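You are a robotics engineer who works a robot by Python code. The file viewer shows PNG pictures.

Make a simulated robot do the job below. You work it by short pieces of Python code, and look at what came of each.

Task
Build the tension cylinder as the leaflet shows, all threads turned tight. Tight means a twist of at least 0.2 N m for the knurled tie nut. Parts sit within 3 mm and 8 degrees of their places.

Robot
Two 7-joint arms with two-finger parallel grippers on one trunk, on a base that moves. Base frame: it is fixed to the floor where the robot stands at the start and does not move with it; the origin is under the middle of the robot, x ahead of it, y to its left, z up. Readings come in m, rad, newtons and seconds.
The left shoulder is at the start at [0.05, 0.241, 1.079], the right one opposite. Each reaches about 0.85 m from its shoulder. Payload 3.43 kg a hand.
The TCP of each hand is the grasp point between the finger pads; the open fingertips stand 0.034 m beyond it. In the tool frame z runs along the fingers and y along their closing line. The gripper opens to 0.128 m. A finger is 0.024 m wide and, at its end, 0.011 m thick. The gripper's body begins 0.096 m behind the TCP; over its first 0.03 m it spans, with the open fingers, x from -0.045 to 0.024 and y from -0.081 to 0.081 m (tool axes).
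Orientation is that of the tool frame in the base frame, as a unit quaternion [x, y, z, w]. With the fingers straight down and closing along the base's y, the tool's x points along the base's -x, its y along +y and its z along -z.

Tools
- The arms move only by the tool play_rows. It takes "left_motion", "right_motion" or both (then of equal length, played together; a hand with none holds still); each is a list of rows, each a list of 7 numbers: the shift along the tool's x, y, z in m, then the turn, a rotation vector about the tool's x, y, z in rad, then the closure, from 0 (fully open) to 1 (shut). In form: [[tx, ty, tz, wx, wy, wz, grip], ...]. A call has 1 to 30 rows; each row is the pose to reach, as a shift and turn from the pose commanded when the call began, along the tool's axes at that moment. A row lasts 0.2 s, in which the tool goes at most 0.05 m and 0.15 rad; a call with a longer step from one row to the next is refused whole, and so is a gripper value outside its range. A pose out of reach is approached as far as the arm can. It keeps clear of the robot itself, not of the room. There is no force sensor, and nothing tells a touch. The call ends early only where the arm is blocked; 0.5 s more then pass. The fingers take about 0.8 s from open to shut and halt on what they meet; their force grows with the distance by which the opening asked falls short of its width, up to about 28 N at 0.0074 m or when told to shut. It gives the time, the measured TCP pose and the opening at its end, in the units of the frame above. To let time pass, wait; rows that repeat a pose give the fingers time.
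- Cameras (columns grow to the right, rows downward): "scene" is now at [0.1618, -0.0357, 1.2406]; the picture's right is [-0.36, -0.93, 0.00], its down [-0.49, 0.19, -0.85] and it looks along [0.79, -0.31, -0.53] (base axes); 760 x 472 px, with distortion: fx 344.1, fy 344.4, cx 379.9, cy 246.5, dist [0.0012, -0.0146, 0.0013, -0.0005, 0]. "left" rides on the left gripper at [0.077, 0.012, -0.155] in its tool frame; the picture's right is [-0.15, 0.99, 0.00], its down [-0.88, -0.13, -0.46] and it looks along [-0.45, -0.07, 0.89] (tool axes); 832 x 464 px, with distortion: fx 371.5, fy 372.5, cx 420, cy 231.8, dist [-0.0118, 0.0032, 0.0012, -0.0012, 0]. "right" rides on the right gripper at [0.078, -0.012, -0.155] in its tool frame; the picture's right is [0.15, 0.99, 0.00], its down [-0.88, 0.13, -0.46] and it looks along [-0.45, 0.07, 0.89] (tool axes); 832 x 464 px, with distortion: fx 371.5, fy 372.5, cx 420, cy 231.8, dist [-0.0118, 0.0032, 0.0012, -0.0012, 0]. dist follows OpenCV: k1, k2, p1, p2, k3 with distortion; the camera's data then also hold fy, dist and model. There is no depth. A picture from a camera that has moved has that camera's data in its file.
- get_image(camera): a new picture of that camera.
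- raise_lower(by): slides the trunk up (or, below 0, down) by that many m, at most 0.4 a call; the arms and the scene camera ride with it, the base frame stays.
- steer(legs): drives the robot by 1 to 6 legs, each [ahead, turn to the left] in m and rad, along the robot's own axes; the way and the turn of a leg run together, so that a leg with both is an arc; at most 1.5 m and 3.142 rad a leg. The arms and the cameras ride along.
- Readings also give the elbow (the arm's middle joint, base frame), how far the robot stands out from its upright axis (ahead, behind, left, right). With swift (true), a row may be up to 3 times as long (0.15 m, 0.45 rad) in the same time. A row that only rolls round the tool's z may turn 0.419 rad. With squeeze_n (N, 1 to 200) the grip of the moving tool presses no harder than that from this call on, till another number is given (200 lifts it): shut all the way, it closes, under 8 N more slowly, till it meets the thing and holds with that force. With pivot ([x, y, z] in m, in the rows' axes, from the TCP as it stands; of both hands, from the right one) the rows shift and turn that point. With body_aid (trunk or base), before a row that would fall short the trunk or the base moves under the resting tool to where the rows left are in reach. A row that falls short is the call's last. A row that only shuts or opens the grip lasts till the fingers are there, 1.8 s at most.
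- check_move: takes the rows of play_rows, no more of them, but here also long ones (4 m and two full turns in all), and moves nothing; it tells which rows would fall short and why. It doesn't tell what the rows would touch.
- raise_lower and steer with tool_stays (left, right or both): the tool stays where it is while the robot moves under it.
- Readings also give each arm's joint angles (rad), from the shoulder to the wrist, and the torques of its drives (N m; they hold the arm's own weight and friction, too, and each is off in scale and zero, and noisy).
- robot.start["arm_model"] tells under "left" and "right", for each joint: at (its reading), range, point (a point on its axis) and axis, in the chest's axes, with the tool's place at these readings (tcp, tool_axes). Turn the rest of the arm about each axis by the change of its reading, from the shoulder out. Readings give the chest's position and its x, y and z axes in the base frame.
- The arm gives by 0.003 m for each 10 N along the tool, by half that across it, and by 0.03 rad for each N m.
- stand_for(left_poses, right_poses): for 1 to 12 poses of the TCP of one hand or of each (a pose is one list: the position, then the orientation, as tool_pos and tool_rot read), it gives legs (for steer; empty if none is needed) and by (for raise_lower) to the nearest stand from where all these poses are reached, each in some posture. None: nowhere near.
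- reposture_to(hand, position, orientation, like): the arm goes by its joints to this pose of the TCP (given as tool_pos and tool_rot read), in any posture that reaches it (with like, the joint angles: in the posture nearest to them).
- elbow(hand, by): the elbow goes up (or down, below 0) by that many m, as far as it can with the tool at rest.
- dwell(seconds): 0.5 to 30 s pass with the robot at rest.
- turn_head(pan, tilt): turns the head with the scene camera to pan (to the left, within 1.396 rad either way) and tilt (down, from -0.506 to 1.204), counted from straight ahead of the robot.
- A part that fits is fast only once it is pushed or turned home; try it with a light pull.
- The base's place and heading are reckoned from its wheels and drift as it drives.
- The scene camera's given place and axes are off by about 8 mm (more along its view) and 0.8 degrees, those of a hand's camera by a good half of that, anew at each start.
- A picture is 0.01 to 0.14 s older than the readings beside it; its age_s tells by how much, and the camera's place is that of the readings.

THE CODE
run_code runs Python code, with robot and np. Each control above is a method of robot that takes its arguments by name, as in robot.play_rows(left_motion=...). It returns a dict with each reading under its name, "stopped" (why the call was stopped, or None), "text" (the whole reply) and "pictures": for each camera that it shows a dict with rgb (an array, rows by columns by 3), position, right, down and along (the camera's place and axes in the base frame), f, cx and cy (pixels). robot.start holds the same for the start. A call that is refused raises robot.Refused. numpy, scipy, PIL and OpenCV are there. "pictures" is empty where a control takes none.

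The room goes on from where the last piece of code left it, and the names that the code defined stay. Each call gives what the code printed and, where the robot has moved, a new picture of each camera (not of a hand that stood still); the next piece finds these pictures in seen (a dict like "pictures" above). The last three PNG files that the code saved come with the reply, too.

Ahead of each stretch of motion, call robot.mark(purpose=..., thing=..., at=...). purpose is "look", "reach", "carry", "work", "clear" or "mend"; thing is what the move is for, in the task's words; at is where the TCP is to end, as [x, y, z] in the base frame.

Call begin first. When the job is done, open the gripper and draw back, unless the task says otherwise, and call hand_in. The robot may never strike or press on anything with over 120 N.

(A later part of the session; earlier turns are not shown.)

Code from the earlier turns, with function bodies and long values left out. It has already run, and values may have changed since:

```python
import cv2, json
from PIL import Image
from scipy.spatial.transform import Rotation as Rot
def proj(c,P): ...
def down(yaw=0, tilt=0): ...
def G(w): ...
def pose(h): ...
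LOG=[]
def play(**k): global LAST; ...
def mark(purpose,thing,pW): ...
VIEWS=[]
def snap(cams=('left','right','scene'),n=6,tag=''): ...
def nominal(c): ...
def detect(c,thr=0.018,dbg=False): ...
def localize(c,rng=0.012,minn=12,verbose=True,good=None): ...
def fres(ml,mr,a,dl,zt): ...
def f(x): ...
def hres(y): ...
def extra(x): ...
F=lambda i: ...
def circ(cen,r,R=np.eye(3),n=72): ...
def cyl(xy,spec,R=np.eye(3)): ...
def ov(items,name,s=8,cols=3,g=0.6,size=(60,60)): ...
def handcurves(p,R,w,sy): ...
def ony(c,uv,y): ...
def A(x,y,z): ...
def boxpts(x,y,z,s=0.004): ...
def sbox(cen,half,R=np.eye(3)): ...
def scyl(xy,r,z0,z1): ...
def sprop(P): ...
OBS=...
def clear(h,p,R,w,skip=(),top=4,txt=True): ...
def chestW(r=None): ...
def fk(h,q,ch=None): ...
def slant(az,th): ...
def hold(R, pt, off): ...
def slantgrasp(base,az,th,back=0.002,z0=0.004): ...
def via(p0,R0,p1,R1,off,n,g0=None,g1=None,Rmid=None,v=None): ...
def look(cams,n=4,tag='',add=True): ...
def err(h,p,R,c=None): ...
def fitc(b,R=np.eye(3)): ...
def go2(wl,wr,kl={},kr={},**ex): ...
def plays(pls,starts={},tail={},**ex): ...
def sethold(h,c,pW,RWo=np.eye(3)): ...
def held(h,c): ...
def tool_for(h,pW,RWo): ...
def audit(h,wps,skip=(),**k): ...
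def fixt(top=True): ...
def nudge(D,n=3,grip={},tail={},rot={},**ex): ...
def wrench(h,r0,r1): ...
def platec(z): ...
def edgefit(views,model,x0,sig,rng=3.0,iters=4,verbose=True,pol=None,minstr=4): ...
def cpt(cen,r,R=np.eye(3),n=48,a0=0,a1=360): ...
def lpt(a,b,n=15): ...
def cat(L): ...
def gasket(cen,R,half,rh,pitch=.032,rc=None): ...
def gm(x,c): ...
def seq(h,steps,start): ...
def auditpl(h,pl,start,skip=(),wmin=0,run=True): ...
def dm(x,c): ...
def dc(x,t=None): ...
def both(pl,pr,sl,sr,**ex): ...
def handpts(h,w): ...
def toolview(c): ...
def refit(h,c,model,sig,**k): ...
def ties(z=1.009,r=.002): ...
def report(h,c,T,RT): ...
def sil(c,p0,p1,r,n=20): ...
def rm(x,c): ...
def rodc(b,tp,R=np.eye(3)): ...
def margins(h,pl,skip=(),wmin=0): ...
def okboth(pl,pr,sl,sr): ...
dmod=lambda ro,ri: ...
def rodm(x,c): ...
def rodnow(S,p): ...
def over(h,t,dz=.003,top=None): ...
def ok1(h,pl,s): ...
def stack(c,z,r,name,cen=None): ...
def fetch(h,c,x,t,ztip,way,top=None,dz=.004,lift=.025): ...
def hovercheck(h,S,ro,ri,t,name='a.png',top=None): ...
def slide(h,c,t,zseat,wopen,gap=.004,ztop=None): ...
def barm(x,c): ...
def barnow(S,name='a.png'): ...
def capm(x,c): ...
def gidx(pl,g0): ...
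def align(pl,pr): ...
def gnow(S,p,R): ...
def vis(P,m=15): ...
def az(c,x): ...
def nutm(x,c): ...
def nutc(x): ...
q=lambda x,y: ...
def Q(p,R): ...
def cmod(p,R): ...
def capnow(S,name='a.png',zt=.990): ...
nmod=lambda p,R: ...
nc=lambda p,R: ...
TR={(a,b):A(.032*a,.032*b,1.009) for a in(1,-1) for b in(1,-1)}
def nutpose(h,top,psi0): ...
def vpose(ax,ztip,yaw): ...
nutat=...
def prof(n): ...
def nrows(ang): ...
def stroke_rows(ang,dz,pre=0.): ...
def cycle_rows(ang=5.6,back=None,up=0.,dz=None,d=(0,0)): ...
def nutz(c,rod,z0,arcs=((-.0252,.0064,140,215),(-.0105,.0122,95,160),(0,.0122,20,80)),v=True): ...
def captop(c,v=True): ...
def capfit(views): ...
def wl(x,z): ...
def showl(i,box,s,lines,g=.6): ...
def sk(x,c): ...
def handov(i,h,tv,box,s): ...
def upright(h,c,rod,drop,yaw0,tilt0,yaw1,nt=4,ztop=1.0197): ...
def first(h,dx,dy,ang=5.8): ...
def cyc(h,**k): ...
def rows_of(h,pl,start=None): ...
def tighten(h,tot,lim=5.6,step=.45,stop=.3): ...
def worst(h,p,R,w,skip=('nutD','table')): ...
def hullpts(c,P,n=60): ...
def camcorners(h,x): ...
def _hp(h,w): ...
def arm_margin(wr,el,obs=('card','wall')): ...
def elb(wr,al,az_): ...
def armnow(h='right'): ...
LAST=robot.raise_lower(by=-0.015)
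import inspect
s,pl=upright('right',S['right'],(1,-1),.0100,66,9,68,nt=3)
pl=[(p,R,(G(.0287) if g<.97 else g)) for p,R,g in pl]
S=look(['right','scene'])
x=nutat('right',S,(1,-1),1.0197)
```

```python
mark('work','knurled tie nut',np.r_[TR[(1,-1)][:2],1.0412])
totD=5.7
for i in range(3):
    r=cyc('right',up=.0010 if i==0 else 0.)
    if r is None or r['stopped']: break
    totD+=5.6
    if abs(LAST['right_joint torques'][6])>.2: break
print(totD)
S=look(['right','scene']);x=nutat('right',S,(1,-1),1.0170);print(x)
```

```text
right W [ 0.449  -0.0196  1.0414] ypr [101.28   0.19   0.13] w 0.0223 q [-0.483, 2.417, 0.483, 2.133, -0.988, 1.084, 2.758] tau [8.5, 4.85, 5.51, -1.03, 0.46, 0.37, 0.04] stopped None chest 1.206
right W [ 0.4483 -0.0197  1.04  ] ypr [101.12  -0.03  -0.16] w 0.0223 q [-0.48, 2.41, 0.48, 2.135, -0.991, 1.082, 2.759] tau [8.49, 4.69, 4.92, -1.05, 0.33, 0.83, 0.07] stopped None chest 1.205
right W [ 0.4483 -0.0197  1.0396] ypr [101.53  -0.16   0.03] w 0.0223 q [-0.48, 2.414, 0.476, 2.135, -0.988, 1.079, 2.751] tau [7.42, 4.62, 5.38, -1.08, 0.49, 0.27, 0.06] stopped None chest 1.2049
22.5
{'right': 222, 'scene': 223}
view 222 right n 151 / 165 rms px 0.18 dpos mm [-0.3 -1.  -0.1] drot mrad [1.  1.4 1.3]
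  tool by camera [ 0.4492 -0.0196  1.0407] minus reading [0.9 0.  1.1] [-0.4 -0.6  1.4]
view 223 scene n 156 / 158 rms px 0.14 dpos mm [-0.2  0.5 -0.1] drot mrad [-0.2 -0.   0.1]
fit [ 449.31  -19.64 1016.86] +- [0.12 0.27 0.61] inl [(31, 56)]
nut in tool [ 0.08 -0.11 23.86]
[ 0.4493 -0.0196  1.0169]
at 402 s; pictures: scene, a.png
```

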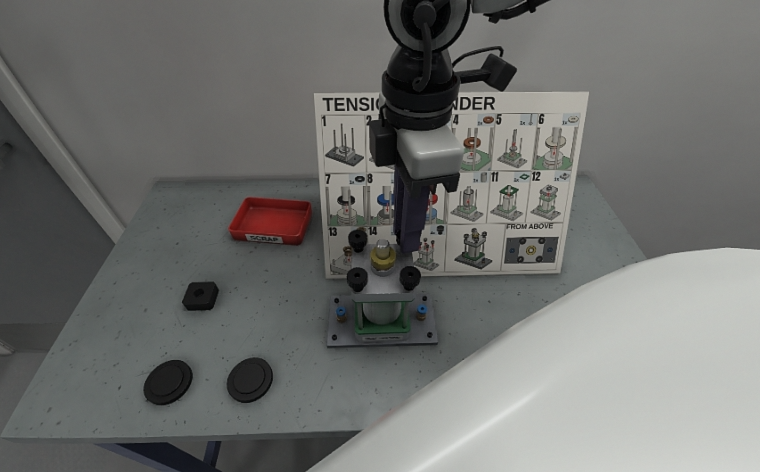

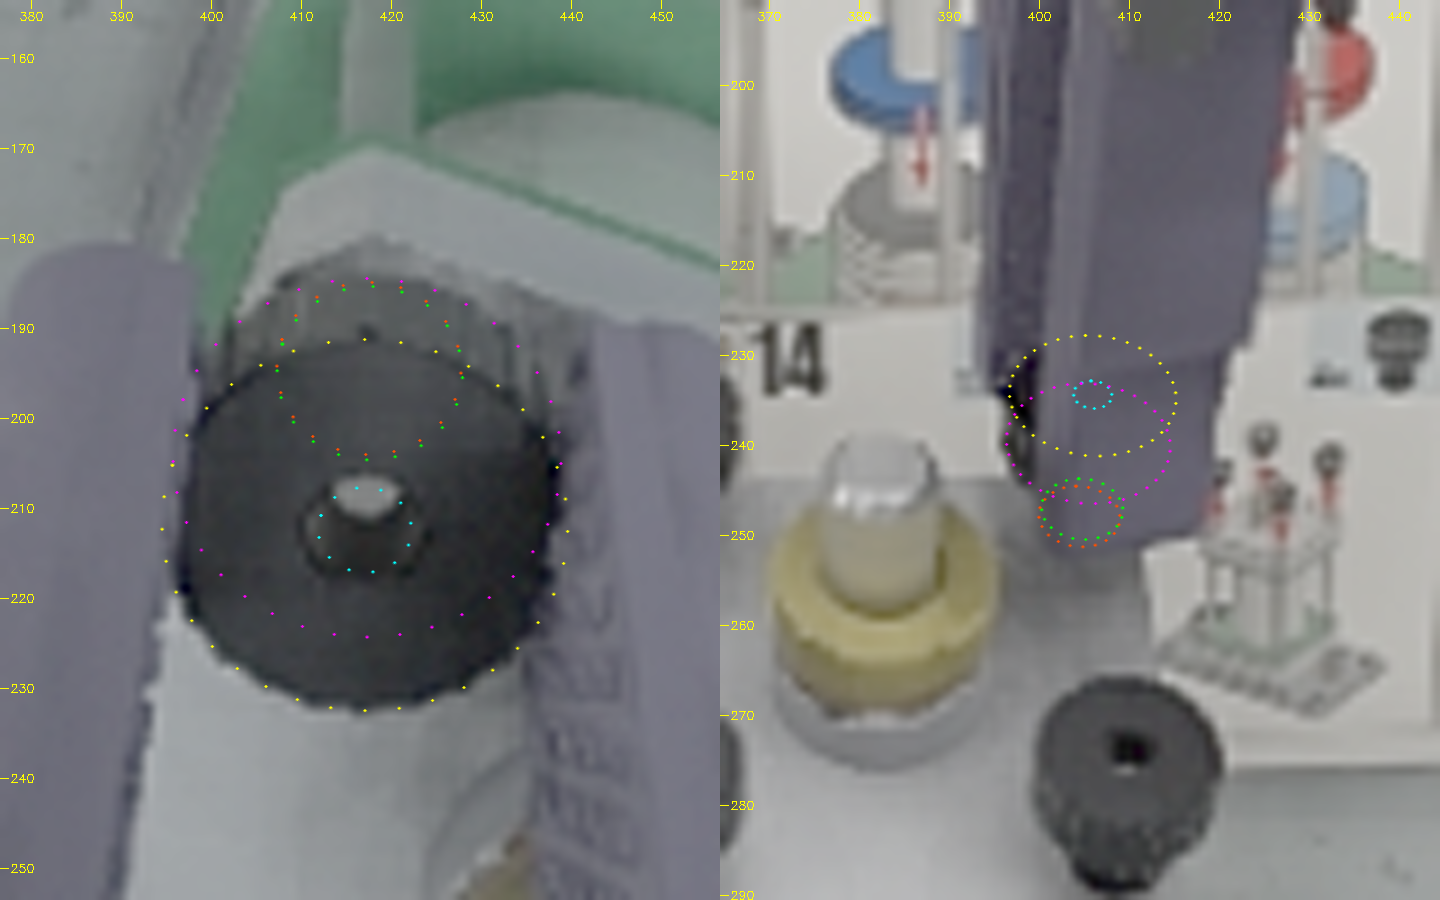

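```python
mark('work','knurled tie nut',np.r_[TR[(1,-1)][:2],1.0400])
r=cyc('right',ang=3.4,back=5.6,up=.0004)
t=tighten('right',3.4,step=.55,stop=.35)
S=look(['right','scene']);x=nutat('right',S,(1,-1),1.0164);print(x,totD+t)
```

```text
right W [ 0.4493 -0.0185  1.0406] ypr [-132.27    0.17    0.38] w 0.0223 q [-0.572, 2.313, 0.614, 2.135, -1.089, 1.187, 0.625] tau [6.69, 4.48, 5.02, -0.36, 0.51, 0.49, 0.23] stopped None chest 1.2055
right W [ 0.4494 -0.0189  1.0404] ypr [-163.43    0.34   -0.04] w 0.0223 q [-0.524, 2.36, 0.545, 2.136, -1.045, 1.131, 1.136] tau [7.24, 4.56, 4.98, -0.23, 0.51, -0.09, 0.21] stopped None chest 1.2076
right W [ 0.4485 -0.019   1.0402] ypr [164.64   0.     0.  ] w 0.024 q [-0.539, 2.346, 0.567, 2.136, -1.056, 1.15, 1.703] tau [7.02, 4.74, 5.02, -2.08, -0.23, 0.07, 0.16] stopped None chest 1.2072
[(3.4, 0.23, 0.0223), (3.95, 0.21, 0.0223), (4.5, 0.16, 0.024)]
{'right': 224, 'scene': 225}
view 224 right n 444 / 477 rms px 0.19 dpos mm [ 0.1 -0.7  0.8] drot mrad [-1.  -0.6  3.8]
  tool by camera [ 0.4476 -0.019   1.0408] minus reading [-0.8 -0.   0.6] [-0.5 -2.3  5. ]
view 225 scene n 149 / 150 rms px 0.13 dpos mm [-0.1  0.3 -0. ] drot mrad [-0.1  0.1  0.1]
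fit [ 449.59  -19.45 1016.6 ] +- [0.27 0.09 0.6 ] inl [(35, 57)]
nut in tool [ 1.95 -0.07 24.19]
[ 0.4496 -0.0194  1.0166] 27.0
at 411 s; pictures: scene, right, a.png
```

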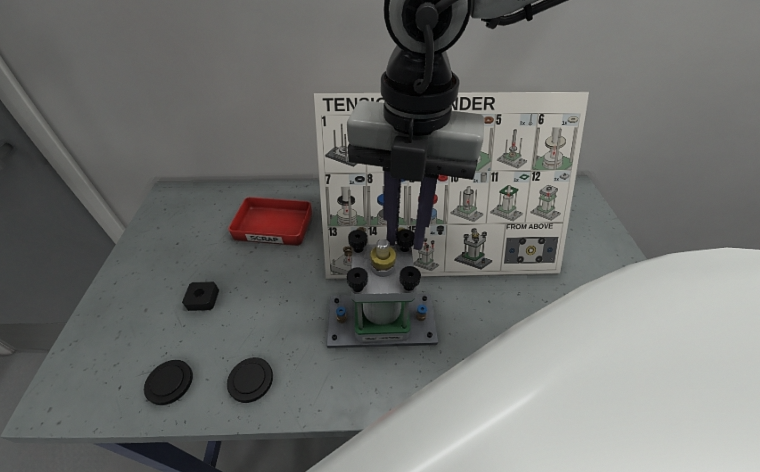

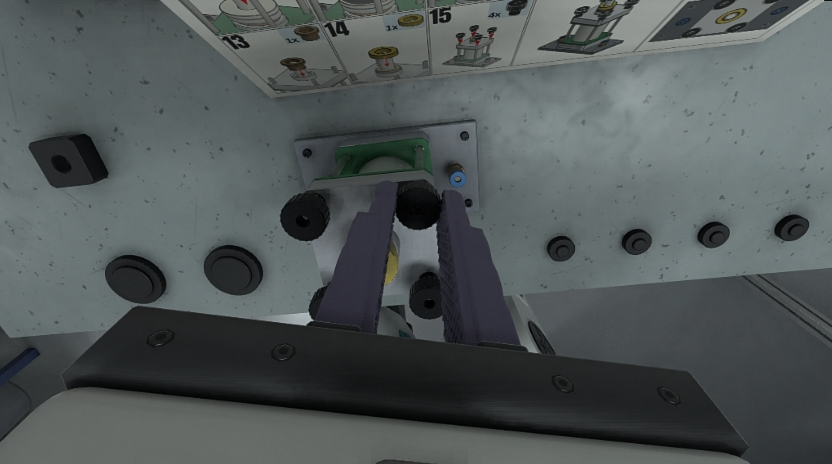

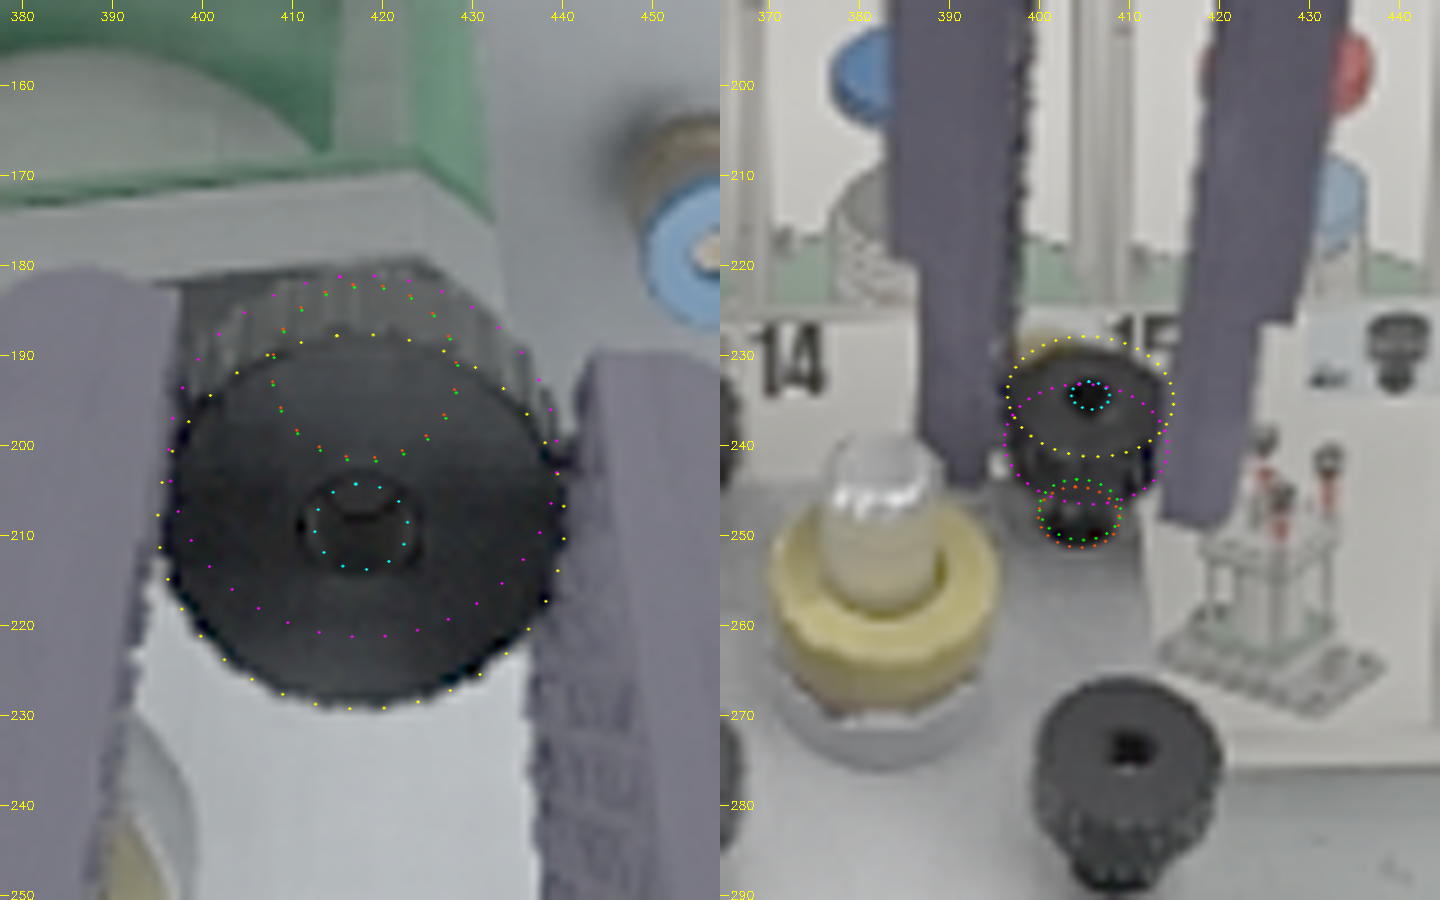

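```python
from scipy.ndimage import map_coordinates
def unwrap(c,cen,rs,th,dz=0):
    cf=c.get('fit') or nominal(c);g=c['rgb'].astype(float).mean(2)
    R_,T_=np.meshgrid(rs,th,indexing='ij');P=np.stack([cen[0]+R_*np.cos(T_),cen[1]+R_*np.sin(T_),np.full_like(R_,cen[2]+dz)],-1).reshape(-1,3)
    u=proj(cf,P);return map_coordinates(g,[u[:,1],u[:,0]],order=3).reshape(R_.shape)
c=snap(['right'],16)['right'];detect(c);localize(c)
th=np.radians(np.arange(0,360,.5));rs=np.arange(.010,.0142,.00005)
ims=[]
for cen in (x,np.r_[TR[(1,1)][:2],1.0168],np.r_[TR[(-1,-1)][:2],1.0162]):
    U=unwrap(c,cen,rs,th);ims.append(np.clip((U/160)**.6*255,0,255))
Image.fromarray(cv2.resize(np.vstack(ims).astype(np.uint8),None,fx=2,fy=2,interpolation=cv2.INTER_CUBIC)).save('a.png')
ov([(c,x,[]),(c,np.r_[TR[(1,1)][:2],1.0168],[])],'b.png',s=11,size=(66,66),g=.4)
```

```text
{'right': 226}
view 226 right n 462 / 471 rms px 0.19 dpos mm [ 0.1 -0.7  0.8] drot mrad [-1.  -0.6  3.7]
code165:10: RuntimeWarning: invalid value encountered in power
  U=unwrap(c,cen,rs,th);ims.append(np.clip((U/160)**.6*255,0,255))
code165:11: RuntimeWarning: invalid value encountered in cast
  Image.fromarray(cv2.resize(np.vstack(ims).astype(np.uint8),None,fx=2,fy=2,interpolation=cv2.INTER_CUBIC)).save('a.png')
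at 411 s; pictures: a.png, b.png
```

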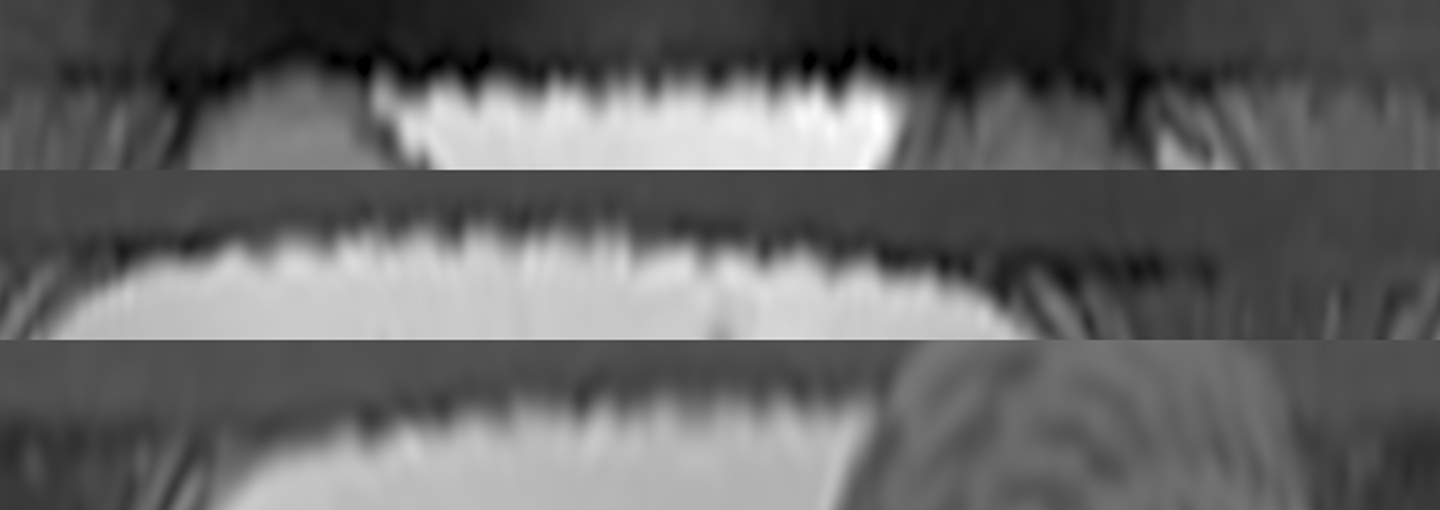

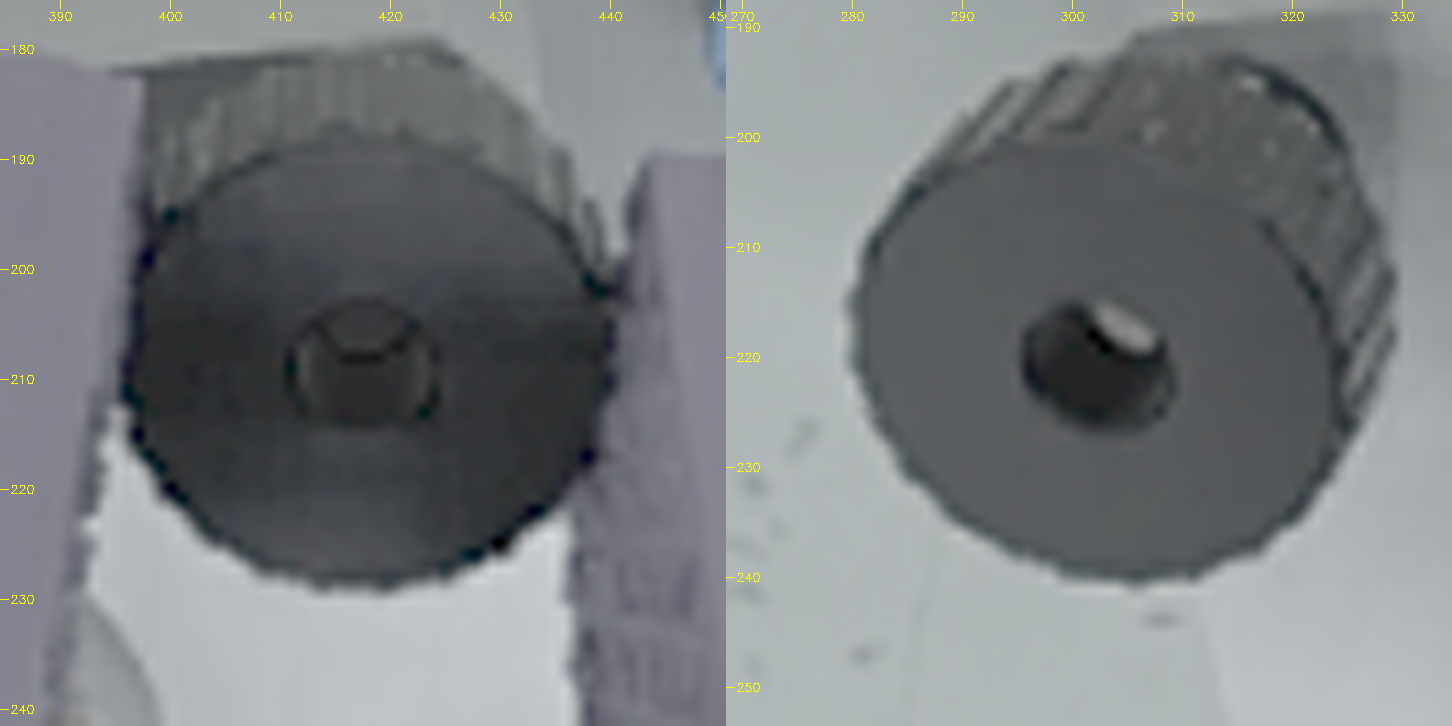

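```python
def knurl(c,cen,N=24,v=True,span=None):
    th=np.radians(np.arange(0,360,1.));rs=np.arange(.0105,.0142,.00005);U=unwrap(c,cen,rs,th)
    lo=U[:8].mean(0);hi=U[-8:].mean(0);ok=(hi-lo>55)&(np.abs(U[-14:].max(0)-U[-14:].min(0))<35)
    if span is not None: ok&=((np.degrees(th)-span[0])%360<span[1])
    re=rs[-1]-((U-lo)/np.maximum(hi-lo,1)).clip(0,1).sum(0)*.00005
    t=th[ok];y=re[ok]*1e3;out=[]
    for n in ([N] if np.isscalar(N) else N):
        A_=np.c_[np.ones_like(t),np.cos(t),np.sin(t),np.cos(n*t),np.sin(n*t)];k=np.linalg.lstsq(A_,y,rcond=None)[0]
        ph=np.degrees(np.arctan2(k[4],k[3]))/n%(360/n);out.append(ph)
        if v: print('N',n,'pts',ok.sum(),'amp %.3f'%np.hypot(k[3],k[4]),'res %.3f'%np.std(y-A_@k),'phase deg %.2f'%ph)
    return out[0]
knurl(c,x,range(20,29));print()
knurl(c,np.r_[TR[(1,1)][:2],1.0168],range(22,27));print()
for i in (218,220,222,224): knurl(VIEWS[i],np.r_[x[:2],{218:1.0207,220:1.0193,222:1.0169,224:1.0166}[i]])
```

```text
N 20 pts 112 amp 0.038 res 0.142 phase deg 7.62
N 21 pts 112 amp 0.012 res 0.145 phase deg 13.17
N 22 pts 112 amp 0.090 res 0.131 phase deg 16.10
N 23 pts 112 amp 0.139 res 0.108 phase deg 7.10
N 24 pts 112 amp 0.149 res 0.101 phase deg 13.25
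N 25 pts 112 amp 0.134 res 0.110 phase deg 4.92
N 26 pts 112 amp 0.050 res 0.141 phase deg 11.35
N 27 pts 112 amp 0.026 res 0.144 phase deg 11.39
N 28 pts 112 amp 0.043 res 0.142 phase deg 2.85

N 22 pts 231 amp 0.082 res 0.135 phase deg 14.11
N 23 pts 231 amp 0.119 res 0.121 phase deg 3.59
N 24 pts 231 amp 0.056 res 0.142 phase deg 8.56
N 25 pts 231 amp 0.026 res 0.146 phase deg 6.02
N 26 pts 231 amp 0.019 res 0.147 phase deg 11.48

N 24 pts 176 amp 0.107 res 0.172 phase deg 13.53
N 24 pts 76 amp 0.150 res 0.073 phase deg 4.67
N 24 pts 72 amp 0.156 res 0.071 phase deg 5.25
N 24 pts 112 amp 0.149 res 0.100 phase deg 13.18
at 411 s; pictures: none, as the robot has not moved
```

```python
def rim(c,cen):
    th=np.radians(np.arange(0,360,1.));rs=np.arange(.0102,.0145,.00005);U=unwrap(c,cen,rs,th)
    lo=U[:8].mean(0);hi=U[-8:].mean(0);ok=(hi-lo>55)&(np.abs(U[-14:].max(0)-U[-14:].min(0))<35)
    re=rs[-1]-((U-lo)/np.maximum(hi-lo,1)).clip(0,1).sum(0)*.00005
    return th[ok],re[ok]
def knurl(c,cen,N=24,v=True,R0=.0121):
    cen=np.array(cen,float)
    for it in range(4):
        t,y=rim(c,cen);ok=np.abs(y-np.median(y))<.0007;t,y=t[ok],y[ok]
        k=np.linalg.lstsq(np.vstack([np.c_[np.cos(t),np.sin(t)],np.eye(2)*.3]),np.r_[y-R0,0,0],rcond=None)[0];cen[:2]+=k
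    t,y=rim(c,cen);ok=np.abs(y-R0)<.00045;t,y=t[ok],y[ok]*1e3;out=[]
    for n in ([N] if np.isscalar(N) else N):
        A_=np.c_[np.ones_like(t),np.cos(t),np.sin(t),np.cos(n*t),np.sin(n*t)];k=np.linalg.lstsq(A_,y,rcond=None)[0]
        ph=np.degrees(np.arctan2(k[4],k[3]))/n%(360/n);out.append(ph)
        if v: print('N',n,'pts',len(t),'cen',np.round(cen*1e3,2),'R %.2f amp %.3f'%(k[0],np.hypot(k[3],k[4])),'res %.3f'%np.std(y-A_@k),'phase deg %.2f'%ph)
    return out[0]
knurl(c,x,range(22,27));print()
knurl(c,np.r_[TR[(1,1)][:2],1.0168],range(22,27));print()
for i in (216,218,220,222,224):
    knurl(VIEWS[i],np.r_[TR[(-1,-1)][:2],1.0162],[23,24,25])
```

```text
N 22 pts 106 cen [ 449.35  -19.39 1016.6 ] R 12.18 amp 0.115 res 0.090 phase deg 16.20
N 23 pts 106 cen [ 449.35  -19.39 1016.6 ] R 12.21 amp 0.150 res 0.060 phase deg 6.85
N 24 pts 106 cen [ 449.35  -19.39 1016.6 ] R 12.31 amp 0.133 res 0.074 phase deg 13.32
N 25 pts 106 cen [ 449.35  -19.39 1016.6 ] R 12.33 amp 0.085 res 0.104 phase deg 4.87
N 26 pts 106 cen [ 449.35  -19.39 1016.6 ] R 12.29 amp 0.022 res 0.119 phase deg 10.69

N 22 pts 193 cen [ 449.57   44.33 1016.8 ] R 12.45 amp 0.067 res 0.104 phase deg 12.79
N 23 pts 193 cen [ 449.57   44.33 1016.8 ] R 12.47 amp 0.133 res 0.065 phase deg 2.83
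N 24 pts 193 cen [ 449.57   44.33 1016.8 ] R 12.46 amp 0.102 res 0.089 phase deg 8.39
N 25 pts 193 cen [ 449.57   44.33 1016.8 ] R 12.45 amp 0.018 res 0.113 phase deg 12.21
N 26 pts 193 cen [ 449.57   44.33 1016.8 ] R 12.45 amp 0.028 res 0.112 phase deg 12.12

N 23 pts 171 cen [ 385.03  -18.82 1016.2 ] R 12.48 amp 0.167 res 0.067 phase deg 3.33
N 24 pts 171 cen [ 385.03  -18.82 1016.2 ] R 12.43 amp 0.105 res 0.110 phase deg 9.18
N 25 pts 171 cen [ 385.03  -18.82 1016.2 ] R 12.42 amp 0.015 res 0.133 phase deg 13.67
N 23 pts 178 cen [ 385.32  -18.92 1016.2 ] R 12.51 amp 0.178 res 0.061 phase deg 4.28
N 24 pts 178 cen [ 385.32  -18.92 1016.2 ] R 12.47 amp 0.116 res 0.107 phase deg 8.94
N 25 pts 178 cen [ 385.32  -18.92 1016.2 ] R 12.45 amp 0.025 res 0.134 phase deg 12.87
N 23 pts 170 cen [ 385.62  -19.26 1016.2 ] R 12.45 amp 0.145 res 0.057 phase deg 3.14
N 24 pts 170 cen [ 385.62  -19.26 1016.2 ] R 12.44 amp 0.106 res 0.089 phase deg 8.96
N 25 pts 170 cen [ 385.62  -19.26 1016.2 ] R 12.44 amp 0.010 res 0.116 phase deg 0.63
N 23 pts 187 cen [ 385.56  -19.22 1016.2 ] R 12.47 amp 0.140 res 0.075 phase deg 3.32
N 24 pts 187 cen [ 385.56  -19.22 1016.2 ] R 12.45 amp 0.100 res 0.101 phase deg 9.37
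N 25 pts 187 cen [ 385.56  -19.22 1016.2 ] R 12.44 amp 0.020 res 0.123 phase deg 2.67
N 23 pts 142 cen [ 385.76  -18.69 1016.2 ] R 12.65 amp 0.098 res 0.080 phase deg 3.07
N 24 pts 142 cen [ 385.76  -18.69 1016.2 ] R 12.64 amp 0.072 res 0.093 phase deg 9.05
N 25 pts 142 cen [ 385.76  -18.69 1016.2 ] R 12.65 amp 0.027 res 0.104 phase deg 1.15
at 411 s; pictures: none, as the robot has not moved
```

```python
knurl.__defaults__=(23,True,.01245)
def twist(h,ang,dz=0.):
    n=max(2,int(np.ceil(abs(ang)/.3)))
    return play(**{h+'_motion':[[0,0,dz*i/n,0,0,ang*i/n,1.] for i in range(1,n+1)]})
def phases(S,z=1.0163,rods=((1,1),(-1,-1),(-1,1),(1,-1))):
    for nm,rod in zip('ABCD',((1,1),(-1,-1),(-1,1),(1,-1))):
        if rod in rods:
            print(nm,end=' ')
            try: knurl(S['right'],np.r_[TR[rod][:2],z])
            except Exception as e: print('not seen')
phases({'right':c})
mark('work','knurled tie nut',np.r_[TR[(1,-1)][:2],1.0400])
r=twist('right',.41)
S=look(['right'],n=10);phases(S)
```

```text
A N 23 pts 215 cen [ 449.66   44.26 1016.3 ] R 12.56 amp 0.099 res 0.095 phase deg 2.84
B N 23 pts 144 cen [ 386.16  -18.99 1016.3 ] R 12.70 amp 0.105 res 0.088 phase deg 3.25
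C N 23 pts 73 cen [ 386.99   44.37 1016.3 ] R 14.68 amp 0.134 res 0.111 phase deg 0.22
D N 23 pts 105 cen [ 449.59  -19.47 1016.3 ] R 12.20 amp 0.135 res 0.073 phase deg 6.96
right W [ 0.4479 -0.019   1.0406] ypr [141.27   0.16   0.03] w 0.0223 q [-0.541, 2.346, 0.569, 2.135, -1.054, 1.152, 2.11] tau [7.59, 4.91, 4.84, -1.88, -0.09, 0.74, 0.24] stopped None chest 1.2071
{'right': 227}
view 227 right n 336 / 355 rms px 0.18 dpos mm [ 0.4  0.1 -0.2] drot mrad [0.  0.4 0.3]
  tool by camera [ 0.4486 -0.0189  1.0408] minus reading [0.7 0.1 0.2] [0.5 1.5 1.4]
A N 23 pts 154 cen [ 449.74   44.27 1016.3 ] R 12.64 amp 0.113 res 0.095 phase deg 4.97
B numpy/_core/fromnumeric.py:3860: RuntimeWarning: Mean of empty slice.
  return _methods._mean(a, axis=axis, dtype=dtype,
numpy/_core/_methods.py:144: RuntimeWarning: invalid value encountered in scalar divide
  ret = ret.dtype.type(ret / rcount)
numpy/_core/_methods.py:222: RuntimeWarning: Degrees of freedom <= 0 for slice
  ret = _var(a, axis=axis, dtype=dtype, out=out, ddof=ddof,
numpy/_core/_methods.py:180: RuntimeWarning: invalid value encountered in divide
  arrmean = um.true_divide(arrmean, div, out=arrmean,
numpy/_core/_methods.py:214: RuntimeWarning: invalid value encountered in scalar divide
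  ret = ret.dtype.type(ret / rcount)
N 23 pts 0 cen [ 385.29  -19.09 1016.3 ] R 0.00 amp 0.000 res nan phase deg 0.00
C N 23 pts 42 cen [ 388.57   42.24 1016.3 ] R 21.10 amp 0.036 res 0.087 phase deg 7.27
D N 23 pts 100 cen [ 449.51  -19.61 1016.3 ] R 12.47 amp 0.142 res 0.079 phase deg 8.03
at 412 s; pictures: scene, right
```

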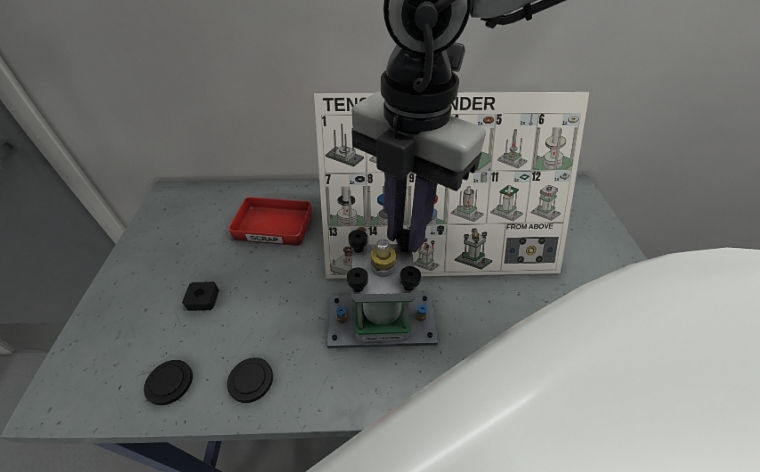

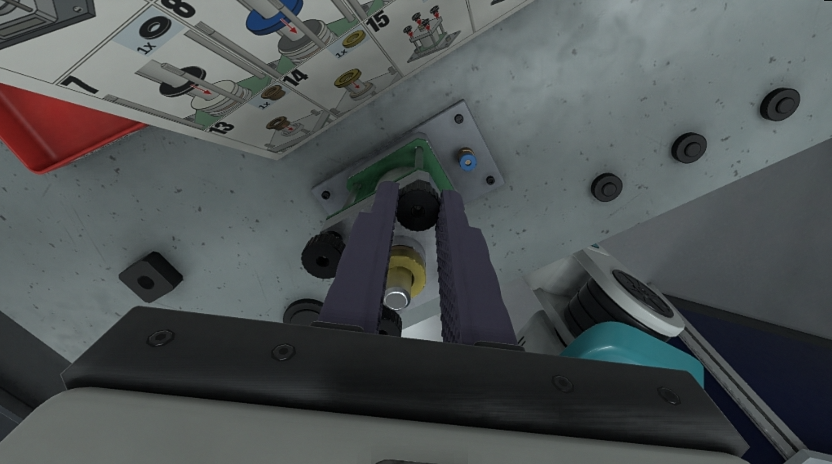

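```python
for i in range(2):
    r=robot.dwell(seconds=.5);print(r['right_joint torques'],r['right_joint angles'][6],r['right_gripper_width'])
LAST=r
print(r['text'])
```

```text
[7.75, 4.51, 4.94, -1.54, -0.08, 0.77, 0.21] 2.11 0.0222
[7.85, 4.29, 4.95, -1.72, -0.06, 0.82, 0.17] 2.11 0.0222
t: 412.6
left_tool_pos: [0.6463, 0.2868, 1.2277]
left_tool_rot: [0.994, -0.113, 0.001, 0.003]
left_gripper_width: 0.0592
left_joint angles: [2.354, 1.028, -1.646, 1.878, 2.175, -1.991, -2.44]
left_joint torques: [8.34, -3.1, 4.87, -3.22, -0.09, 0.06, -0.04]
left_elbow: [0.47, 0.4939, 1.3303]
right_tool_pos: [0.6966, -0.2477, 1.0406]
right_tool_rot: [0.827, -0.562, -0.001, 0.001]
right_gripper_width: 0.0222
right_joint angles: [-0.541, 2.346, 0.569, 2.135, -1.054, 1.152, 2.11]
right_joint torques: [7.85, 4.29, 4.95, -1.72, -0.06, 0.82, 0.17]
right_elbow: [0.5173, -0.4568, 1.3876]
trunk travel left (down, up): [-0.377, 0.024]
robot x, y, heading: [0.3194, -0.0082, 0.046]
stands out: [0.441, 0.28, 0.56, 0.528]
chest position: [0.3166, -0.0099, 1.2072]
chest axes: [[0.9991, 0.0424, -0.0002], [-0.0424, 0.9991, -0.0002], [0.0002, 0.0002, 1.0]]
head pan, tilt: [-0.599, 0.848]
at 413 s; pictures: scene
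```

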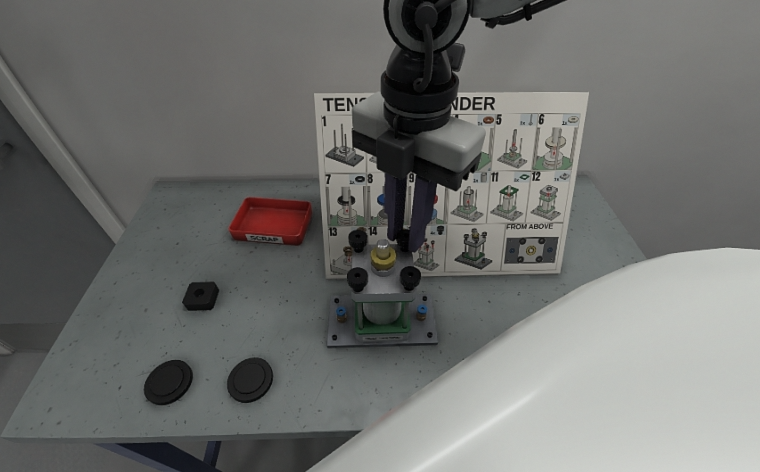

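```python
import linecache
ks=[k for k in linecache.cache if k.startswith('code')]
prev=None
for L_ in LOG[-75:]:
    h='right' if prev is None or L_['right_joint angles']!=prev['right_joint angles'] and np.abs(np.array(L_['right_joint angles'])-prev['right_joint angles']).max()>=np.abs(np.array(L_['left_joint angles'])-prev['left_joint angles']).max() else 'left'
    print(L_['t'],'R q7 %.2f tau %.2f w %.4f z %.4f | L q7 %.2f tau %.2f w %.4f'%(L_['right_joint angles'][6],L_['right_joint torques'][6],L_['right_gripper_width'],L_['right_tool_pos'][2],L_['left_joint angles'][6],L_['left_joint torques'][6],L_['left_gripper_width']))
    prev=L_
```

```text
138.9 R q7 -1.48 tau 0.02 w 0.0815 z 0.8949 | L q7 -0.33 tau -0.04 w 0.0810
139.8 R q7 -1.48 tau -0.01 w 0.0815 z 0.8949 | L q7 -0.32 tau 0.01 w 0.0810
140.8 R q7 -1.48 tau -0.07 w 0.0815 z 0.8949 | L q7 -0.33 tau -0.27 w 0.0810
141.7 R q7 -1.48 tau -0.01 w 0.0815 z 0.8949 | L q7 -0.33 tau -0.05 w 0.0810
144.7 R q7 -1.15 tau 0.01 w 0.0815 z 0.9985 | L q7 -0.31 tau -0.01 w 0.0810
150.9 R q7 -0.33 tau 0.04 w 0.0815 z 1.0516 | L q7 0.42 tau -0.06 w 0.0450
152.7 R q7 -0.33 tau 0.00 w 0.0815 z 1.0497 | L q7 0.34 tau 0.02 w 0.0408
154.9 R q7 -0.33 tau -0.10 w 0.0815 z 1.0405 | L q7 0.34 tau -0.03 w 0.0237
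156.7 R q7 -0.31 tau -0.03 w 0.0815 z 1.0271 | L q7 0.34 tau -0.04 w 0.0237
157.8 R q7 -0.32 tau -0.12 w 0.0815 z 1.0239 | L q7 0.34 tau -0.05 w 0.0237
159.4 R q7 -0.31 tau -0.06 w 0.0815 z 1.0132 | L q7 0.34 tau -0.04 w 0.0237
160.6 R q7 -0.30 tau -0.06 w 0.0815 z 1.0092 | L q7 0.34 tau 0.01 w 0.0237
164.2 R q7 -1.11 tau 0.06 w 0.0457 z 0.9231 | L q7 0.34 tau -0.02 w 0.0237
170.3 R q7 -0.39 tau -0.01 w 0.0284 z 1.0895 | L q7 0.34 tau -0.01 w 0.0237
172.5 R q7 -0.34 tau -0.02 w 0.0284 z 1.0451 | L q7 0.34 tau -0.02 w 0.0237
176.9 R q7 -1.07 tau -0.08 w 0.0481 z 0.9111 | L q7 0.34 tau -0.03 w 0.0237
183.2 R q7 -0.38 tau 0.01 w 0.0304 z 1.0775 | L q7 0.38 tau -0.01 w 0.0237
185.2 R q7 -0.34 tau 0.02 w 0.0304 z 1.0439 | L q7 0.38 tau 0.01 w 0.0237
190.9 R q7 -2.93 tau -0.02 w 0.0445 z 0.9254 | L q7 0.81 tau -0.04 w 0.0237
193.2 R q7 -3.00 tau -0.02 w 0.0235 z 0.8931 | L q7 0.83 tau -0.03 w 0.0237
194.3 R q7 -3.00 tau 0.01 w 0.0235 z 0.8931 | L q7 0.84 tau 0.01 w 0.0237
195.4 R q7 -3.00 tau 0.03 w 0.0235 z 0.8931 | L q7 0.85 tau 0.04 w 0.0237
199.2 R q7 -3.00 tau -0.04 w 0.0235 z 0.8931 | L q7 2.51 tau -0.07 w 0.0287
203.0 R q7 -3.00 tau -0.04 w 0.0235 z 0.8931 | L q7 -2.64 tau -0.08 w 0.0223
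210.8 R q7 -3.00 tau -0.03 w 0.0235 z 0.8931 | L q7 -2.64 tau -0.11 w 0.0223
219.0 R q7 -3.00 tau 0.00 w 0.0234 z 0.8931 | L q7 -2.65 tau 0.06 w 0.0223
226.5 R q7 -3.00 tau -0.07 w 0.0234 z 0.8931 | L q7 -2.65 tau -0.09 w 0.0223
232.7 R q7 -3.00 tau -0.04 w 0.0234 z 0.8931 | L q7 0.57 tau -0.08 w 0.0223
234.2 R q7 -3.00 tau -0.03 w 0.0234 z 0.8931 | L q7 -0.22 tau 0.02 w 0.0223
235.2 R q7 -3.00 tau -0.07 w 0.0234 z 0.8931 | L q7 -1.02 tau -0.11 w 0.0223
236.1 R q7 -3.00 tau 0.05 w 0.0234 z 0.8931 | L q7 -1.82 tau -0.10 w 0.0223
237.1 R q7 -3.00 tau 0.04 w 0.0234 z 0.8931 | L q7 -2.65 tau -0.12 w 0.0223
239.6 R q7 -3.00 tau -0.02 w 0.0234 z 0.8931 | L q7 0.82 tau 0.04 w 0.0223
246.3 R q7 -2.29 tau 0.01 w 0.0234 z 1.0587 | L q7 2.42 tau -0.03 w 0.0402
248.7 R q7 -2.27 tau -0.03 w 0.0234 z 1.0472 | L q7 2.41 tau 0.02 w 0.0237
251.6 R q7 -2.99 tau 0.06 w 0.0293 z 1.0435 | L q7 2.41 tau -0.08 w 0.0237
255.7 R q7 2.44 tau 0.02 w 0.0225 z 1.0430 | L q7 2.41 tau -0.04 w 0.0237
263.4 R q7 2.45 tau 0.04 w 0.0225 z 1.0419 | L q7 2.41 tau -0.04 w 0.0237
270.6 R q7 2.46 tau -0.04 w 0.0225 z 1.0406 | L q7 2.41 tau -0.07 w 0.0237
278.1 R q7 2.42 tau 0.04 w 0.0225 z 1.0410 | L q7 2.41 tau 0.03 w 0.0237
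284.1 R q7 -0.24 tau 0.10 w 0.0225 z 1.0411 | L q7 2.41 tau 0.00 w 0.0237
284.9 R q7 0.30 tau 0.12 w 0.0225 z 1.0410 | L q7 2.41 tau -0.03 w 0.0237
285.6 R q7 0.84 tau 0.16 w 0.0225 z 1.0409 | L q7 2.41 tau -0.01 w 0.0237
286.4 R q7 1.35 tau 0.17 w 0.0225 z 1.0412 | L q7 2.41 tau 0.01 w 0.0237
287.1 R q7 1.86 tau 0.17 w 0.0241 z 1.0407 | L q7 2.41 tau 0.03 w 0.0237
288.0 R q7 2.43 tau 0.33 w 0.0231 z 1.0397 | L q7 2.41 tau 0.01 w 0.0237
294.1 R q7 -1.51 tau 0.02 w 0.0390 z 0.9984 | L q7 2.97 tau -0.06 w 0.0237
295.1 R q7 -1.51 tau 0.01 w 0.0390 z 0.9987 | L q7 2.98 tau 0.02 w 0.0237
298.4 R q7 -1.51 tau -0.05 w 0.0390 z 0.9989 | L q7 2.86 tau -0.02 w 0.0289
302.2 R q7 -1.51 tau 0.03 w 0.0390 z 1.0008 | L q7 -2.62 tau -0.05 w 0.0223
310.1 R q7 -1.51 tau 0.03 w 0.0390 z 1.0005 | L q7 -2.62 tau -0.09 w 0.0223
317.6 R q7 -1.51 tau -0.01 w 0.0390 z 1.0006 | L q7 -2.62 tau 0.00 w 0.0223
325.1 R q7 -1.51 tau -0.01 w 0.0390 z 1.0007 | L q7 -2.60 tau -0.09 w 0.0223
331.6 R q7 -1.51 tau -0.01 w 0.0390 z 1.0000 | L q7 -0.40 tau -0.15 w 0.0223
332.4 R q7 -1.51 tau 0.01 w 0.0390 z 0.9996 | L q7 -0.83 tau -0.19 w 0.0223
333.2 R q7 -1.51 tau -0.01 w 0.0390 z 0.9997 | L q7 -1.26 tau -0.19 w 0.0223
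334.0 R q7 -1.51 tau -0.01 w 0.0390 z 0.9995 | L q7 -1.71 tau -0.22 w 0.0223
334.8 R q7 -1.51 tau -0.07 w 0.0390 z 0.9995 | L q7 -2.17 tau -0.19 w 0.0223
335.5 R q7 -1.51 tau 0.05 w 0.0390 z 1.0007 | L q7 -2.60 tau -0.30 w 0.0223
338.9 R q7 -0.72 tau -0.04 w 0.0380 z 0.9414 | L q7 -2.43 tau 0.01 w 0.0592
354.1 R q7 -0.89 tau -0.08 w 0.0380 z 0.9247 | L q7 -2.44 tau -0.01 w 0.0592
357.8 R q7 -0.42 tau -0.04 w 0.0380 z 0.9272 | L q7 -2.44 tau -0.01 w 0.0592
360.6 R q7 -0.41 tau -0.04 w 0.0223 z 0.8987 | L q7 -2.44 tau -0.04 w 0.0592
365.5 R q7 -1.16 tau -0.07 w 0.0223 z 0.9915 | L q7 -2.44 tau -0.01 w 0.0592
371.7 R q7 -2.84 tau -0.01 w 0.0223 z 1.0633 | L q7 -2.44 tau -0.04 w 0.0592
373.0 R q7 -2.83 tau -0.01 w 0.0223 z 1.0534 | L q7 -2.44 tau -0.03 w 0.0592
375.2 R q7 -2.82 tau 0.01 w 0.0284 z 1.0446 | L q7 -2.44 tau -0.01 w 0.0592
379.3 R q7 2.76 tau 0.00 w 0.0223 z 1.0431 | L q7 -2.44 tau -0.03 w 0.0592
387.2 R q7 2.76 tau 0.04 w 0.0223 z 1.0414 | L q7 -2.44 tau -0.04 w 0.0592
394.7 R q7 2.76 tau 0.07 w 0.0223 z 1.0400 | L q7 -2.44 tau -0.02 w 0.0592
402.3 R q7 2.75 tau 0.06 w 0.0223 z 1.0396 | L q7 -2.44 tau -0.04 w 0.0592
409.4 R q7 0.62 tau 0.23 w 0.0223 z 1.0406 | L q7 -2.44 tau -0.04 w 0.0592
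410.1 R q7 1.14 tau 0.21 w 0.0223 z 1.0404 | L q7 -2.44 tau -0.03 w 0.0592
410.8 R q7 1.70 tau 0.16 w 0.0240 z 1.0402 | L q7 -2.44 tau -0.05 w 0.0592
411.6 R q7 2.11 tau 0.24 w 0.0223 z 1.0406 | L q7 -2.44 tau -0.04 w 0.0592
at 413 s; pictures: none, as the robot has not moved
```

```python
def yawnow(h='right'):
    R=pose(h)[1];best=min(np.arange(-180,180,.05),key=lambda y:np.linalg.norm(down(y)-R))
    ref=68-(LAST[h+'_joint angles'][6]+2.82)/.0172;return best+360*round((ref-best)/360)
def hop_rows(r0,r1,yaw1,wl=.040,lift=.038,dz=0.,corr=(0,0),h='right'):
    R=pose(h)[1];y0=yawnow(h);Rv=down(y0);d=Rv.T@np.r_[TR[r1][:2]-TR[r0][:2]+corr,0];roll=np.radians(y0-yaw1);sg=np.sign(roll)
    n2=4;a2=sg*min(abs(roll),.135*n2);rest=roll-a2;a1=rest*.55;a3=rest-a1
    go=G(.0287);gl=G(wl);rr=[[0,0,0,0,0,0,go]]
    n1=max(2,int(np.ceil(abs(a1)/.40+.3)));v=np.ones(n1);v[0]=.7
    for t in np.cumsum(v)/v.sum(): rr.append([0,0,-(lift-.002)*t,0,0,a1*t,go])
    for i,t in enumerate((.2,.52,.84,1.)): rr.append([d[0]*t,d[1]*t,-lift+(0,-.002,-.001,.002)[i],0,0,a1+a2*(i+1)/n2,go+(gl-go)*(i+1)/n2])
    n3=max(1,int(np.ceil(abs(a3)/.40+.3))) ;v=np.ones(n3);v[-1]=.7
    for t in np.cumsum(v)/v.sum(): rr.append([d[0],d[1],-(lift-.002)+(lift-.002-.017)*t,0,0,a1+a2+a3*t,gl])
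    for z in(-.007,0): rr.append([d[0],d[1],z+dz,0,0,roll,gl])
    rr=[list(map(float,r)) for r in rr]
    p0=np.r_[TR[r0][:2],pose(h)[0][2]];pl=[(p0+Rv@r[:3],Rv@Rot.from_rotvec(r[3:6]).as_matrix(),r[6]) for r in rr]
    return rr,pl
print(list(OBS));print(yawnow())
rr,pl=hop_rows((1,-1),(1,1),45)
margins('right',pl);print(robot.check_move(right_motion=rr)['text'])
for r_ in rr: print(np.round(r_,4))
for y in (45,): print([(round(d*1e3,1),n,o) for d,n,o in clear('right',pl[-1][0],down(y),.04,txt=False)[:5]])
```

```text
['table', 'wall', 'card', 'prop', 'plate', 'block', 'rodbase', 'tray', 'tie0', 'bolt0', 'tie1', 'bolt1', 'tie2', 'bolt2', 'tie3', 'bolt3', 'fit1', 'fit-1', 'boss', 'prod', 'barrel', 'gasket2', 'cap', 'capboss', 'bush', 'yellow', 'nA', 'nB', 'nC']
-218.74999999992696
right 18 rows: tip/prod 5@12 tip/yellow 6@2 tip/nA 8@16 tip/tie3 11@0 tip/bush 13@2 tip/cap 17@0
every row is in reach
[0.     0.     0.     0.     0.     0.     0.7758]
[ 0.      0.     -0.0044  0.      0.     -0.2745  0.7758]
[ 0.      0.     -0.0107  0.      0.     -0.6665  0.7758]
[ 0.      0.     -0.0171  0.      0.     -1.0586  0.7758]
[ 0.      0.     -0.0234  0.      0.     -1.4507  0.7758]
[ 0.      0.     -0.0297  0.      0.     -1.8427  0.7758]
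[ 0.      0.     -0.036   0.      0.     -2.2348  0.7758]
[-0.008  -0.01   -0.038   0.      0.     -2.3698  0.7537]
[-0.0207 -0.026  -0.04    0.      0.     -2.5048  0.7316]
[-0.0335 -0.042  -0.039   0.      0.     -2.6398  0.7096]
[-0.0399 -0.0501 -0.036   0.      0.     -2.7748  0.6875]
[-0.0399 -0.0501 -0.032   0.      0.     -3.1639  0.6875]
[-0.0399 -0.0501 -0.0279  0.      0.     -3.5529  0.6875]
[-0.0399 -0.0501 -0.0239  0.      0.     -3.9419  0.6875]
[-0.0399 -0.0501 -0.0198  0.      0.     -4.331   0.6875]
[-0.0399 -0.0501 -0.017   0.      0.     -4.6033  0.6875]
[-0.0399 -0.0501 -0.007   0.      0.     -4.6033  0.6875]
[-0.0399 -0.0501  0.      0.      0.     -4.6033  0.6875]
[(7.8, 'tip', 'nA'), (16.6, 'tip', 'cap'), (17.0, 'tip', 'tie2'), (22.5, 'tip', 'yellow'), (23.3, 'tip', 'capboss')]
at 413 s; pictures: scene
```

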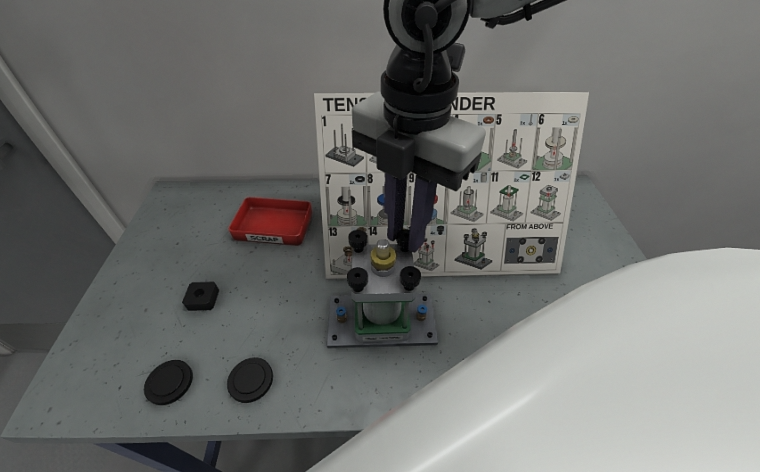

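```python
src=inspect.getsource(hop_rows)
src=src.replace("go+(gl-go)*(i+1)/n2])","go])").replace("for t in np.cumsum(v)/v.sum(): rr.append([d[0],d[1],-(lift-.002)+(lift-.002-.017)*t,0,0,a1+a2+a3*t,gl])","for t in np.cumsum(v)/v.sum(): rr.append([d[0],d[1],-(lift-.002)+(lift-.002-.017)*t,0,0,a1+a2+a3*t,gl if abs(a3*(1-t))<.35 else go])")
exec(src)
OBS['nD']=(lambda f,d:(lambda Q:f(Q-d)))(OBS['nB'],TR[(1,-1)]-TR[(-1,-1)])
def dense(pl,n=3):
    out=[]
    for (p,R,g),(p2,R2,g2) in zip(pl[:-1],pl[1:]):
        rv=Rot.from_matrix(R.T@R2).as_rotvec()
        for t in np.arange(n)/n: out.append((p+(p2-p)*t,R@Rot.from_rotvec(rv*t).as_matrix(),min(g,g2)))
    return out+[pl[-1]]
rr,pl=hop_rows((1,-1),(1,1),45)
margins('right',dense(pl));t=robot.check_move(right_motion=rr)['text'];print(t)
if t.startswith('every'):
    mark('reach','knurled tie nut',pl[-1][0])
    r=play(right_motion=rr)
    S=look(['right','scene']);x=nutat('right',S,(1,1),1.0168);phases(S)
```

```text
right 52 rows: tip/nD 2@1 tip/yellow 5@7 tip/nA 8@48 tip/prod 9@22 tip/tie3 11@1 tip/bush 13@6
every row is in reach
Traceback (most recent call last):
  File "code173", line 15, in <module>
    r=play(right_motion=rr)
  File "code13", line 58, in play
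    r=robot.play_rows(**k); LAST=r
Refused: row 2 steps farther than a row can; nothing moved
at 413 s; pictures: scene
```

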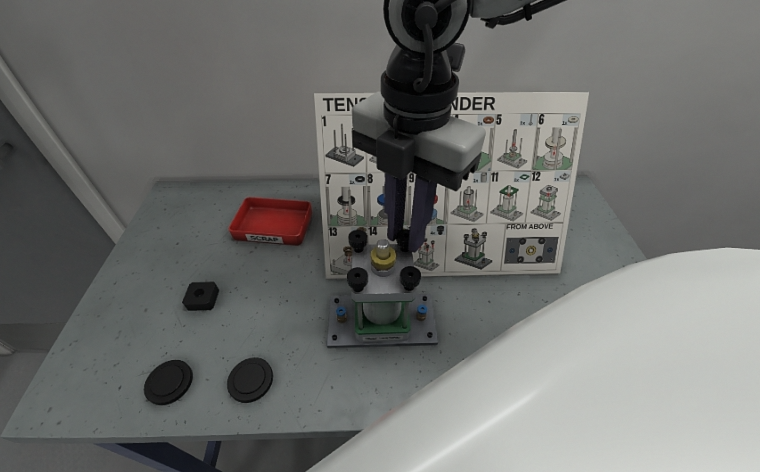

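```python
mark('reach','knurled tie nut',pl[-1][0])
r=play(right_motion=rr,swift=True)
S=look(['right','scene']);x=nutat('right',S,(1,1),1.0168);phases(S,rods=((1,1),(1,-1),(-1,1)))
```

```text
right W [0.449  0.0455 1.0402] ypr [44.96  0.14 -0.21] w 0.0404 q [-0.977, 2.356, 1.079, 1.995, -1.216, 1.372, -2.297] tau [10.2, 2.07, 7.19, -0.8, -0.16, 0.02, 0.01] stopped None chest 1.2064
{'right': 228, 'scene': 229}
view 228 right n 221 / 232 rms px 0.15 dpos mm [-0.7 -1.9 -0.2] drot mrad [ 0.7  0.1 -2.6]
  tool by camera [0.4486 0.045  1.0398] minus reading [-0.4 -0.5 -0.4] [-0.1 -2.9  0.8]
view 229 scene n 148 / 149 rms px 0.14 dpos mm [0.  0.4 0.1] drot mrad [-0.2  0.4 -0.1]
fit [ 449.11   44.45 1017.17] +- [0.18 0.22 0.58] inl [(38, 55)]
nut in tool [ 0.05 -0.61 22.61]
A N 23 pts 210 cen [ 449.35   44.55 1016.3 ] R 12.61 amp 0.094 res 0.107 phase deg 6.17
C N 23 pts 220 cen [ 385.62   44.58 1016.3 ] R 12.58 amp 0.109 res 0.137 phase deg 14.03
D N 23 pts 172 cen [ 448.9   -19.18 1016.3 ] R 12.62 amp 0.117 res 0.155 phase deg 14.94
at 417 s; pictures: scene, right, a.png
```

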